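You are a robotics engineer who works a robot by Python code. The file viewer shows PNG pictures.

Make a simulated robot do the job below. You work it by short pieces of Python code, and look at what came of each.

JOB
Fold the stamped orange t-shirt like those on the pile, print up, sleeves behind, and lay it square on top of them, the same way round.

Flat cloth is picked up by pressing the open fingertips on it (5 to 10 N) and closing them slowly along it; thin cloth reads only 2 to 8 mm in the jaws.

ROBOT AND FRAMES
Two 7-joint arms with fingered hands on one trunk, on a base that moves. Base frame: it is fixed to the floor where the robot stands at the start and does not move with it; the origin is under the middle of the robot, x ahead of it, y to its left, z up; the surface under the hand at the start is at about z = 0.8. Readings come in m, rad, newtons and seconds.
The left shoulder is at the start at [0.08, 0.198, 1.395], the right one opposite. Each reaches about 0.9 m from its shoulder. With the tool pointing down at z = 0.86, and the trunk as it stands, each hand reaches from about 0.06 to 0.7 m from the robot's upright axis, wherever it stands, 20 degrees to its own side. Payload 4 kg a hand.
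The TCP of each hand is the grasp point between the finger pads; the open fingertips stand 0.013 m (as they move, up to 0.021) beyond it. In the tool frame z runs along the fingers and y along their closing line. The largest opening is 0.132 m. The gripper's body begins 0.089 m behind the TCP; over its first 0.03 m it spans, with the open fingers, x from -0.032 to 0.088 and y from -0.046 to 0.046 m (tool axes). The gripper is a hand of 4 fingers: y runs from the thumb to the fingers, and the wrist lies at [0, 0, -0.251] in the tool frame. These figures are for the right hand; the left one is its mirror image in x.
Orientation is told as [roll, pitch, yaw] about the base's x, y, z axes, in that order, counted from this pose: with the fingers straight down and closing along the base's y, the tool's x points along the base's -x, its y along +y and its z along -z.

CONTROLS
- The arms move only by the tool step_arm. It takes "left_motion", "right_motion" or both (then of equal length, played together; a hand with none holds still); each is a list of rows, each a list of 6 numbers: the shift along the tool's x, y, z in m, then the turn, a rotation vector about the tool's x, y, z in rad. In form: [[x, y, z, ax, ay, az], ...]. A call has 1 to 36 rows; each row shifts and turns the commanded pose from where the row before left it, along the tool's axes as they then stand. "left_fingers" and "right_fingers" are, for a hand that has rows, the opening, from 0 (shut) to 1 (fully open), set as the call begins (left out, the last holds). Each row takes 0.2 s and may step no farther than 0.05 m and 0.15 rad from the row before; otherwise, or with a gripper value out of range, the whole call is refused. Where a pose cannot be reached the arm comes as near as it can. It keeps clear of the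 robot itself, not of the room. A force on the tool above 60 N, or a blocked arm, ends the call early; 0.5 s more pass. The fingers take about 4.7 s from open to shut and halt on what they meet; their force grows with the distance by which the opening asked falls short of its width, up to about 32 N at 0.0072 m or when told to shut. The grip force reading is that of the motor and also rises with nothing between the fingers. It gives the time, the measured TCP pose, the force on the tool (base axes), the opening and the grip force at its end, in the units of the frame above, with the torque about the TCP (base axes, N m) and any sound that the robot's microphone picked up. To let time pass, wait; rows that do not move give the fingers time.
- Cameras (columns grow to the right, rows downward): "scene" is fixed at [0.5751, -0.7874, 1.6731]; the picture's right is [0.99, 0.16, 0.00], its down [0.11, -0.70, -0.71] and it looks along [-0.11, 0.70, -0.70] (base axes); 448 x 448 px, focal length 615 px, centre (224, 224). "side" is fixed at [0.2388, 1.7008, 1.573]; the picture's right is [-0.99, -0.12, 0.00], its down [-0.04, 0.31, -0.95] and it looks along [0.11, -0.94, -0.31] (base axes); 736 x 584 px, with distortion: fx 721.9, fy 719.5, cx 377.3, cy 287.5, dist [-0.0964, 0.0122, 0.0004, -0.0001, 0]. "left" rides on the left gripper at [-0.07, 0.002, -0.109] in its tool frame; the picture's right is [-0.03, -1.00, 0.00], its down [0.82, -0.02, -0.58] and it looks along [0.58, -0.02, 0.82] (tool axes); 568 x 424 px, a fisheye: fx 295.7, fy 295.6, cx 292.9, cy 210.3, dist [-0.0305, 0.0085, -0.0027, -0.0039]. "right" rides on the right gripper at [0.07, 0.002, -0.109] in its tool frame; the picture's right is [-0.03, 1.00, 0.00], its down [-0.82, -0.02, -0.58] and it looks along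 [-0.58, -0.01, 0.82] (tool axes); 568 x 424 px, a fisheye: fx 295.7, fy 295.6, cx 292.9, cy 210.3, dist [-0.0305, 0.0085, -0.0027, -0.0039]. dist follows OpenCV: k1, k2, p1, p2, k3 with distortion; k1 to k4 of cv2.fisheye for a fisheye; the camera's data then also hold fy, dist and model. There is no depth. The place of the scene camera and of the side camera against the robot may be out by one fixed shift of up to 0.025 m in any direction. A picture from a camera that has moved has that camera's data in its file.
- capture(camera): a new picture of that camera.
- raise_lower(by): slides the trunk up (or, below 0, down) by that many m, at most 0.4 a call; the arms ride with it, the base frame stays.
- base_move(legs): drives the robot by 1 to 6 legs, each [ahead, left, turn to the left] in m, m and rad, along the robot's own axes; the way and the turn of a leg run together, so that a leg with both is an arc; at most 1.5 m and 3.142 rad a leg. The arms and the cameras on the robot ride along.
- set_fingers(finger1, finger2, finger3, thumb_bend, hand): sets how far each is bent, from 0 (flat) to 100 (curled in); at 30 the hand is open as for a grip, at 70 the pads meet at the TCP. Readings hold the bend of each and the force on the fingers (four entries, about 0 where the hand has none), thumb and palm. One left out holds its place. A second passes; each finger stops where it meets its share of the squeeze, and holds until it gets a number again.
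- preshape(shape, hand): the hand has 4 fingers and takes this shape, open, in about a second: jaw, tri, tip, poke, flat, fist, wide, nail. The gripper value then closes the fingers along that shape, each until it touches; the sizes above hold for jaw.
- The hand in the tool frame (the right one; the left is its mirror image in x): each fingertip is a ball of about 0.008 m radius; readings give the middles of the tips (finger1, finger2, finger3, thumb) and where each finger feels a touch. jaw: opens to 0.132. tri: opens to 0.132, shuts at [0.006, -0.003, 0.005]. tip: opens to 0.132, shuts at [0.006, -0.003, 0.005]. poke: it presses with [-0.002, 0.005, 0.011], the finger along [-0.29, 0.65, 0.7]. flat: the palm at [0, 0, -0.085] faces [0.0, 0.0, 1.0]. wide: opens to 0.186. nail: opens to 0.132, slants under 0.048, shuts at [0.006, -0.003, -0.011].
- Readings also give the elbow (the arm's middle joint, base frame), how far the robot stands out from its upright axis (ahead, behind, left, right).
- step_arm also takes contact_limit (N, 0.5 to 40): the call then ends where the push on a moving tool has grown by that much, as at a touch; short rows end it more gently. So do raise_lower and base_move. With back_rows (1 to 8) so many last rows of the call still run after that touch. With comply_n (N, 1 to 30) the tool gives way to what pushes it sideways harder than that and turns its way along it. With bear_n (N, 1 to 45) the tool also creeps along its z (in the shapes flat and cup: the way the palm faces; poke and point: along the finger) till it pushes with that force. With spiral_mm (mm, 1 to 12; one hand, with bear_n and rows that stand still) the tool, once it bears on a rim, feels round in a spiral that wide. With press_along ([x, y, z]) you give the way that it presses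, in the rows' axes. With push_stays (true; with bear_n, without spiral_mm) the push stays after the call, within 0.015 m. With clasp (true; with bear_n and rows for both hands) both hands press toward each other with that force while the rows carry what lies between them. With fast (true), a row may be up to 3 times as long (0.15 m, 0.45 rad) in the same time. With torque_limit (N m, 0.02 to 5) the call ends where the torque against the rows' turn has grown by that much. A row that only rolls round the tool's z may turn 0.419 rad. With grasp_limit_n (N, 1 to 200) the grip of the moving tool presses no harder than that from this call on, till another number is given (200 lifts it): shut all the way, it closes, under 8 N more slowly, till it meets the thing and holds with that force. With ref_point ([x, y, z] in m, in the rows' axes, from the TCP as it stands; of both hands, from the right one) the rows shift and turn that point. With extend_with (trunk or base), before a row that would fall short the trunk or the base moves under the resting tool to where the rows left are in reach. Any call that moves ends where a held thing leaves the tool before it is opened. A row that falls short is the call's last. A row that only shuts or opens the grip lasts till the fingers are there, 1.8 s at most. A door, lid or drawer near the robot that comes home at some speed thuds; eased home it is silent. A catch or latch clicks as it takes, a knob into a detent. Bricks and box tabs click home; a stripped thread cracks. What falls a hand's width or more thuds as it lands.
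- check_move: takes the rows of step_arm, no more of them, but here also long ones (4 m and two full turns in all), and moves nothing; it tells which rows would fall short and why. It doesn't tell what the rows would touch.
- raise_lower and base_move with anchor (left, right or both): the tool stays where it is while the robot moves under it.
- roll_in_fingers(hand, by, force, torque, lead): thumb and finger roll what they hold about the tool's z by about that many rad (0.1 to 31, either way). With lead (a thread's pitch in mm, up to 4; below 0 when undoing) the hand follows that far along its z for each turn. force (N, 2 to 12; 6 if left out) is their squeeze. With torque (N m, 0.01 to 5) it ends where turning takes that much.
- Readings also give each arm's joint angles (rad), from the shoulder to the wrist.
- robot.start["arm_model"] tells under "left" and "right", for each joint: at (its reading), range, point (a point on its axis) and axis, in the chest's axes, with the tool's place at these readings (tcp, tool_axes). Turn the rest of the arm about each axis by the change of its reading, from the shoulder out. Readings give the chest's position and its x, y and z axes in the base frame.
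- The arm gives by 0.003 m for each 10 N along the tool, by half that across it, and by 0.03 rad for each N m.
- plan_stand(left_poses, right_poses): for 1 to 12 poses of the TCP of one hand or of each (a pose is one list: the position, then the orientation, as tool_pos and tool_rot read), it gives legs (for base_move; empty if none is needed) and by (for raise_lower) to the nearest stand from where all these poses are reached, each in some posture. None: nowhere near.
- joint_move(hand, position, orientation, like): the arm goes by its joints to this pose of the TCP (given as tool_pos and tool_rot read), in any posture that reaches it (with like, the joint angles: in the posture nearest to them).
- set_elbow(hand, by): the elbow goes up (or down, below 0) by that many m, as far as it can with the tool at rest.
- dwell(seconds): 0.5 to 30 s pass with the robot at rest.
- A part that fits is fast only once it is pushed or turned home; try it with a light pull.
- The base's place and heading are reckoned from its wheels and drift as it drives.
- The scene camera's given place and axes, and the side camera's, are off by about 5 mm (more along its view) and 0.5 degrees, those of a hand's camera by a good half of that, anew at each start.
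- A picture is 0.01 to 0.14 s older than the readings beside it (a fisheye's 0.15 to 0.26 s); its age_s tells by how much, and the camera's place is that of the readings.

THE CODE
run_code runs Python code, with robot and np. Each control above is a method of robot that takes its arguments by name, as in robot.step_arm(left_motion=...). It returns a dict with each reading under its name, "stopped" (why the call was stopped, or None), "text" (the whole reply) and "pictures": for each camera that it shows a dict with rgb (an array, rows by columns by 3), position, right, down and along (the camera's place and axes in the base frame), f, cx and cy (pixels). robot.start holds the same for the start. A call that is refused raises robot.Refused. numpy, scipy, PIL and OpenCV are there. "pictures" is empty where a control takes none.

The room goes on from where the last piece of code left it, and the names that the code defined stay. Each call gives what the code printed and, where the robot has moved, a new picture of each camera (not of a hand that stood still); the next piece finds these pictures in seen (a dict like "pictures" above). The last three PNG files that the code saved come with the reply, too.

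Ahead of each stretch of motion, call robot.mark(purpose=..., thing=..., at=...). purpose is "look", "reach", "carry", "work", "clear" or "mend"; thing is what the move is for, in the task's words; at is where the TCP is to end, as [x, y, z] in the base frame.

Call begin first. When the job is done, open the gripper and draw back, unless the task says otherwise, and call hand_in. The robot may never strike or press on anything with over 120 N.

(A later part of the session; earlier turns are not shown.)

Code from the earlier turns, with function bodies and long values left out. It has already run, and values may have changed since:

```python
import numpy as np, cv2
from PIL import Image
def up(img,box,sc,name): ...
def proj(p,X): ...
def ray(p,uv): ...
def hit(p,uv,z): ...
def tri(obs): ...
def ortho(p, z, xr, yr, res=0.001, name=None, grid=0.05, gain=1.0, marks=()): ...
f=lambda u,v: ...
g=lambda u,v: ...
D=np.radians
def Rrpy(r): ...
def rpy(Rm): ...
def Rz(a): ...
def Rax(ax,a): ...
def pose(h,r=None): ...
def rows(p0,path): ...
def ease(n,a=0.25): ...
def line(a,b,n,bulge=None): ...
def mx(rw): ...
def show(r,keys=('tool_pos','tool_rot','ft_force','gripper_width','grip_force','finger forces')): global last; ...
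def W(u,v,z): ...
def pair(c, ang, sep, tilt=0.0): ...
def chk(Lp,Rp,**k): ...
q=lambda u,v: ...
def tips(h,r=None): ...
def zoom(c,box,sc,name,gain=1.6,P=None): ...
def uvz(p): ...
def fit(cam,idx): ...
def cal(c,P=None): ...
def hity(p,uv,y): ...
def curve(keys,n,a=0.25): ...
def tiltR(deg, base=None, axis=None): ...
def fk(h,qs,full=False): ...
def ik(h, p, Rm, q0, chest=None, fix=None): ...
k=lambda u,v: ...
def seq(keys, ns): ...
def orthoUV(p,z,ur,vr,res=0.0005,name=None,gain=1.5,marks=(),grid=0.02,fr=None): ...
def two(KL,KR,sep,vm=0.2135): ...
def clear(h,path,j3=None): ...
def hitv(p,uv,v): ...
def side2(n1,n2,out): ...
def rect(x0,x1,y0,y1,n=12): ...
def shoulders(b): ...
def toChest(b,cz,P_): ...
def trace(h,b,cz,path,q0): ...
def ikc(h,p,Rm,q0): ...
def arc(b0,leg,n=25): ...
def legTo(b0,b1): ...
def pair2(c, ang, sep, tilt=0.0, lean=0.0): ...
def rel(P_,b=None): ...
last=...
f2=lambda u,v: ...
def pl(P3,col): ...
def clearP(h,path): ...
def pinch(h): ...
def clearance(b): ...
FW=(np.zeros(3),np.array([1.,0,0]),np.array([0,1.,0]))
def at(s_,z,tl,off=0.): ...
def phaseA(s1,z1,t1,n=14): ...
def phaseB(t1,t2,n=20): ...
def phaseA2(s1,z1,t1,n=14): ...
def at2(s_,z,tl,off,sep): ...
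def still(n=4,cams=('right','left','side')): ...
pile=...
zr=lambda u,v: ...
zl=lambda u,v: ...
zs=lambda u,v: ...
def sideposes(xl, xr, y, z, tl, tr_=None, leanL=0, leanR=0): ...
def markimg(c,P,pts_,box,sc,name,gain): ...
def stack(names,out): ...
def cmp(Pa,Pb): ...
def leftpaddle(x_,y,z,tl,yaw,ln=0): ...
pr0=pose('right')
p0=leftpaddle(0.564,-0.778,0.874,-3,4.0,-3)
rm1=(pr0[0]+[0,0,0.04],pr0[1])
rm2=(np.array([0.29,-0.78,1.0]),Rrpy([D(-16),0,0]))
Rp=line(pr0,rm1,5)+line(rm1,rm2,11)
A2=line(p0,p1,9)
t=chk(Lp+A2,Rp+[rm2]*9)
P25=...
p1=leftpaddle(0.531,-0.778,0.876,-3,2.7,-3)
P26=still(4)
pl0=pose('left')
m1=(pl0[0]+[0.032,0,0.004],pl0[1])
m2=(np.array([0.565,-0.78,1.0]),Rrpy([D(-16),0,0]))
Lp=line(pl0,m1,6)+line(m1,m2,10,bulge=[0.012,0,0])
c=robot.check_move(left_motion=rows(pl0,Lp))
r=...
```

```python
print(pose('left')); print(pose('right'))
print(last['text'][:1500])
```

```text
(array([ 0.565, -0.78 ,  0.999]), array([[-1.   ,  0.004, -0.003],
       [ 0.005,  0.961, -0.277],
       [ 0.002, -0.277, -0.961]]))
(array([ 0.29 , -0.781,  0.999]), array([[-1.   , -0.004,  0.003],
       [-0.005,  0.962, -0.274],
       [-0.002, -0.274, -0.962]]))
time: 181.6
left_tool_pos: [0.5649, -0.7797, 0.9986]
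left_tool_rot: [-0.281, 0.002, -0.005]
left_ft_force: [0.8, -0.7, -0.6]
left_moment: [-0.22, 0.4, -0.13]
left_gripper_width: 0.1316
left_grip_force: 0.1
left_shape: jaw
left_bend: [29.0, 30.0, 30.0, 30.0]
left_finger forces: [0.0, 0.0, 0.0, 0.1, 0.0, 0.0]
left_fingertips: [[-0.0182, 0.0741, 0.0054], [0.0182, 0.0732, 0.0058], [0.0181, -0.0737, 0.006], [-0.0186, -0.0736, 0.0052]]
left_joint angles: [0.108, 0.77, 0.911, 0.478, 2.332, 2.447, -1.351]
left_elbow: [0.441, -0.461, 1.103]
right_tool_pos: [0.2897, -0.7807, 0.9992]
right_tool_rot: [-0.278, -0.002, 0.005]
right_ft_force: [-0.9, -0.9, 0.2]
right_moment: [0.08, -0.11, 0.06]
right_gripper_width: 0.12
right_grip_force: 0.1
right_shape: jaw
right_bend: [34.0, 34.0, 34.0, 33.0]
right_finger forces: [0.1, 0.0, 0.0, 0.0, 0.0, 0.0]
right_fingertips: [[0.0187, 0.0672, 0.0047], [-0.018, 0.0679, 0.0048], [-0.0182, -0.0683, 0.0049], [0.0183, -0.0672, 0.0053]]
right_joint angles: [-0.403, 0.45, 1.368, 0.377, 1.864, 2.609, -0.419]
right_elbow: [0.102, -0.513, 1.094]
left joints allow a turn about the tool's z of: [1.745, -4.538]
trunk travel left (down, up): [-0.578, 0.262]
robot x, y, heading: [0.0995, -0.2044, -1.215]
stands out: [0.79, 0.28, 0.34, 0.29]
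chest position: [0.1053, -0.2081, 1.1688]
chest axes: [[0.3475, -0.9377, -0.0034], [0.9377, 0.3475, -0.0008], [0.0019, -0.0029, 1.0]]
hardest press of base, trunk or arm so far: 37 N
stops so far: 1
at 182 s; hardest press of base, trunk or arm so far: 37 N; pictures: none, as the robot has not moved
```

```python
pl=pose('left')[0]
robot.mark(purpose="clear",thing="orange t-shirt on the pile",at=[float(pl[0]),float(pl[1]),float(pl[2]+0.2)])
r=show(robot.raise_lower(by=0.2))
P={}
for c in ('scene','side','left','right'):
    x=robot.capture(camera=c); P[c]=x['pictures'][c]
Image.fromarray(cv2.resize(P['scene']['rgb'],None,fx=2,fy=2,interpolation=cv2.INTER_CUBIC)).save('fin_scene.png')
Image.fromarray(cv2.resize(P['left']['rgb'],None,fx=2,fy=2,interpolation=cv2.INTER_CUBIC)).save('fin_left.png')
Image.fromarray(cv2.resize(P['right']['rgb'],None,fx=2,fy=2,interpolation=cv2.INTER_CUBIC)).save('fin_right.png')
```

```text
t 184.9 stopped None
left {'tool_pos': [0.565, -0.7798, 1.1987], 'tool_rot': [-0.281, 0.002, -0.005], 'ft_force': [2.8, 0.1, 1.2], 'gripper_width': 0.1316, 'grip_force': 0.1, 'finger forces': [0.0, 0.1, 0.0, 0.0, 0.0, 0.1]}
right {'tool_pos': [0.2898, -0.781, 1.1988], 'tool_rot': [-0.278, -0.002, 0.005], 'ft_force': [-0.3, -0.1, -1.2], 'gripper_width': 0.12, 'grip_force': 0.0, 'finger forces': [0.1, 0.0, 0.0, 0.0, 0.1, 0.0]}
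chest [0.1059, -0.209, 1.3635] base [0.0995, -0.2044, -1.215]
at 185 s; hardest press of base, trunk or arm so far: 37 N; pictures: scene, right, left, side, fin_scene.png, fin_left.png, fin_right.png
```

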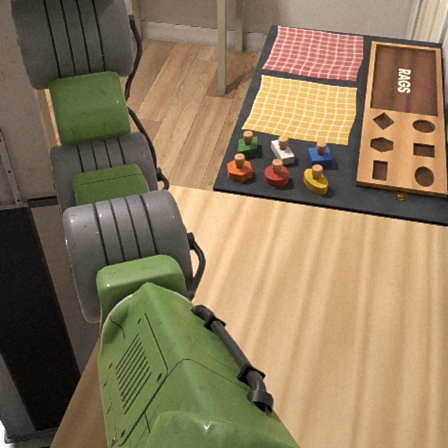

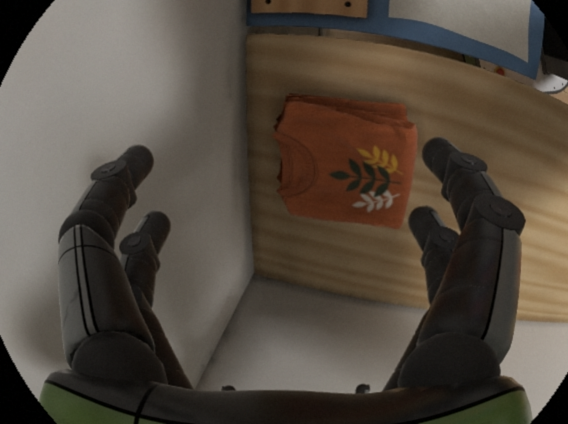

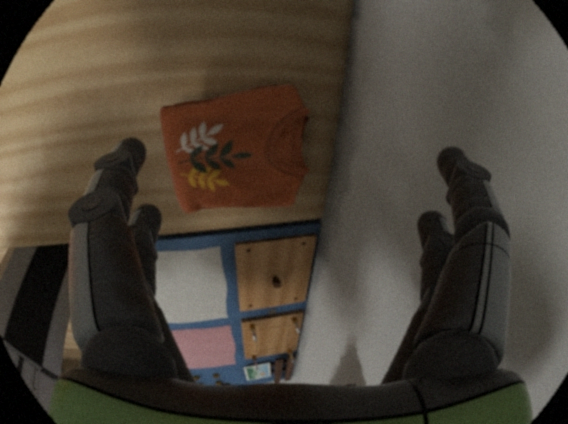

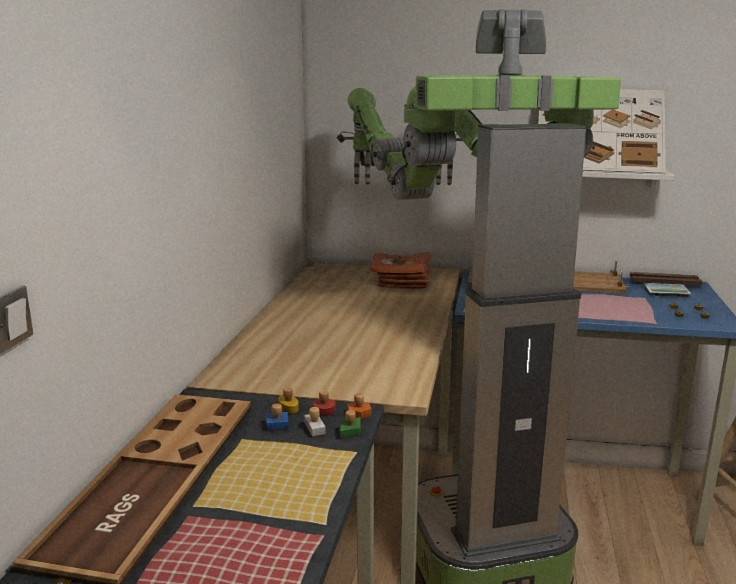

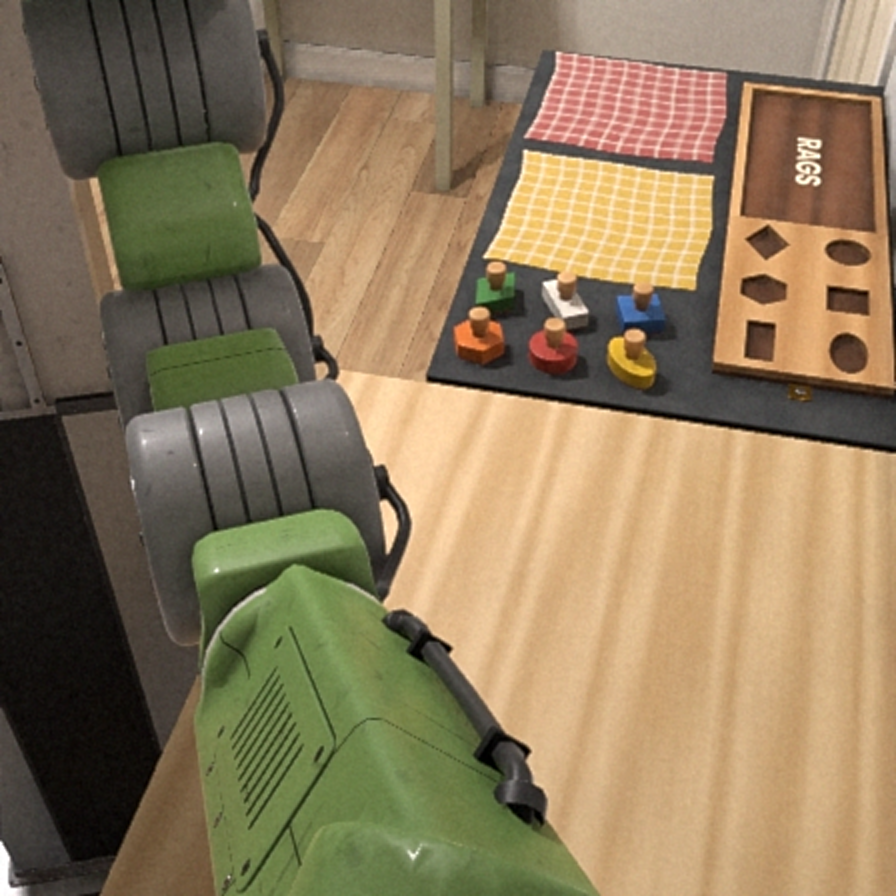

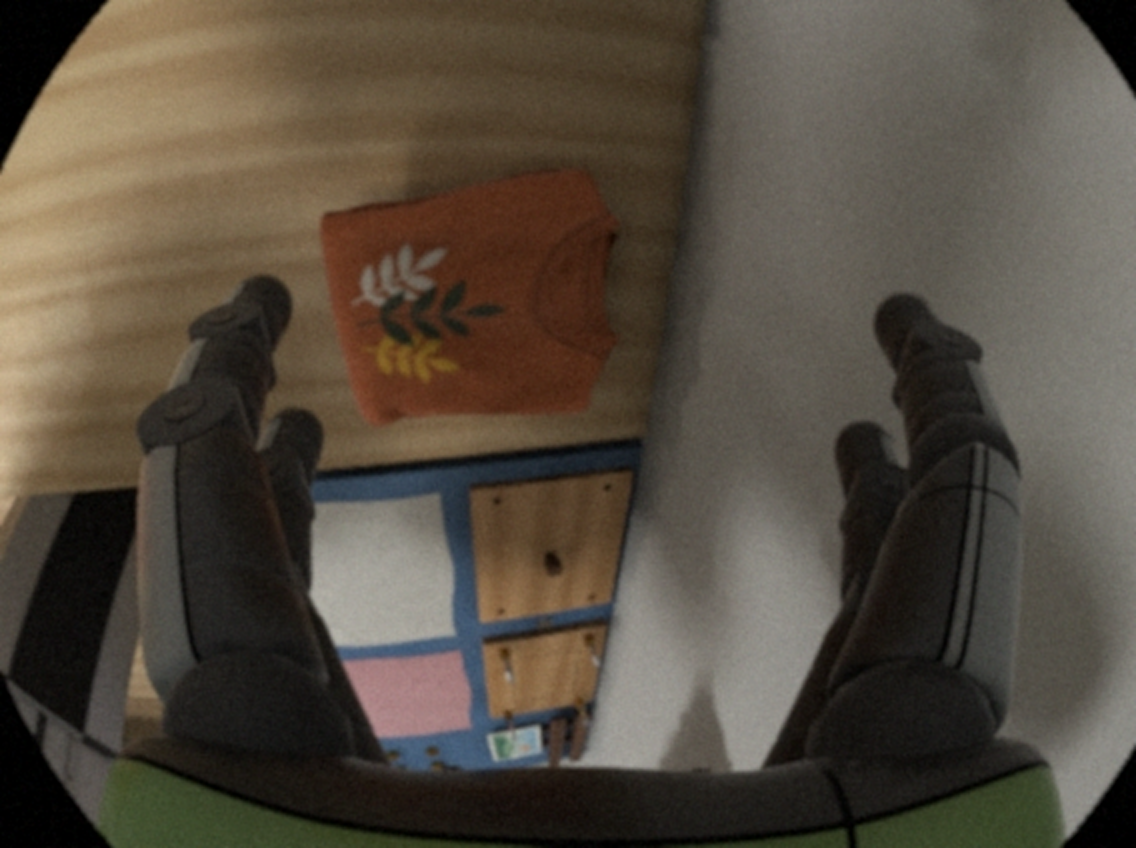

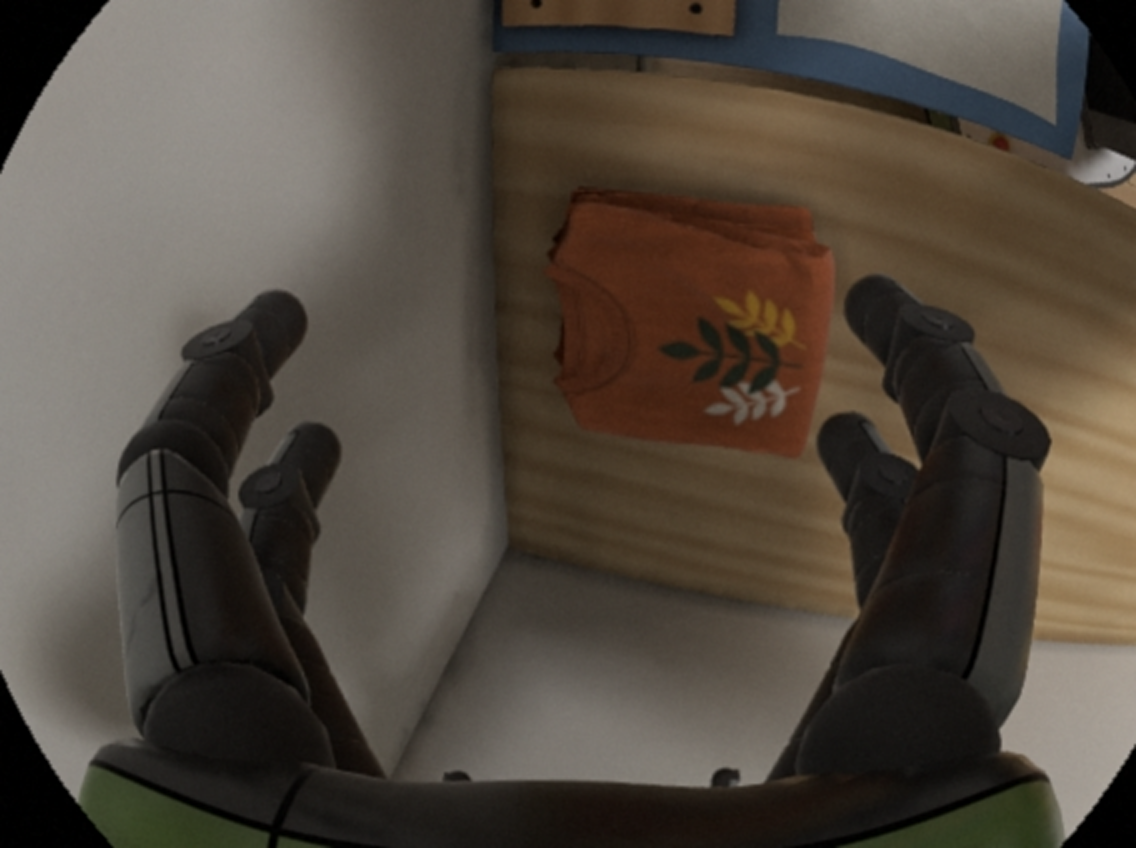

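Request:
hand_in()

```text
Handed in.
```

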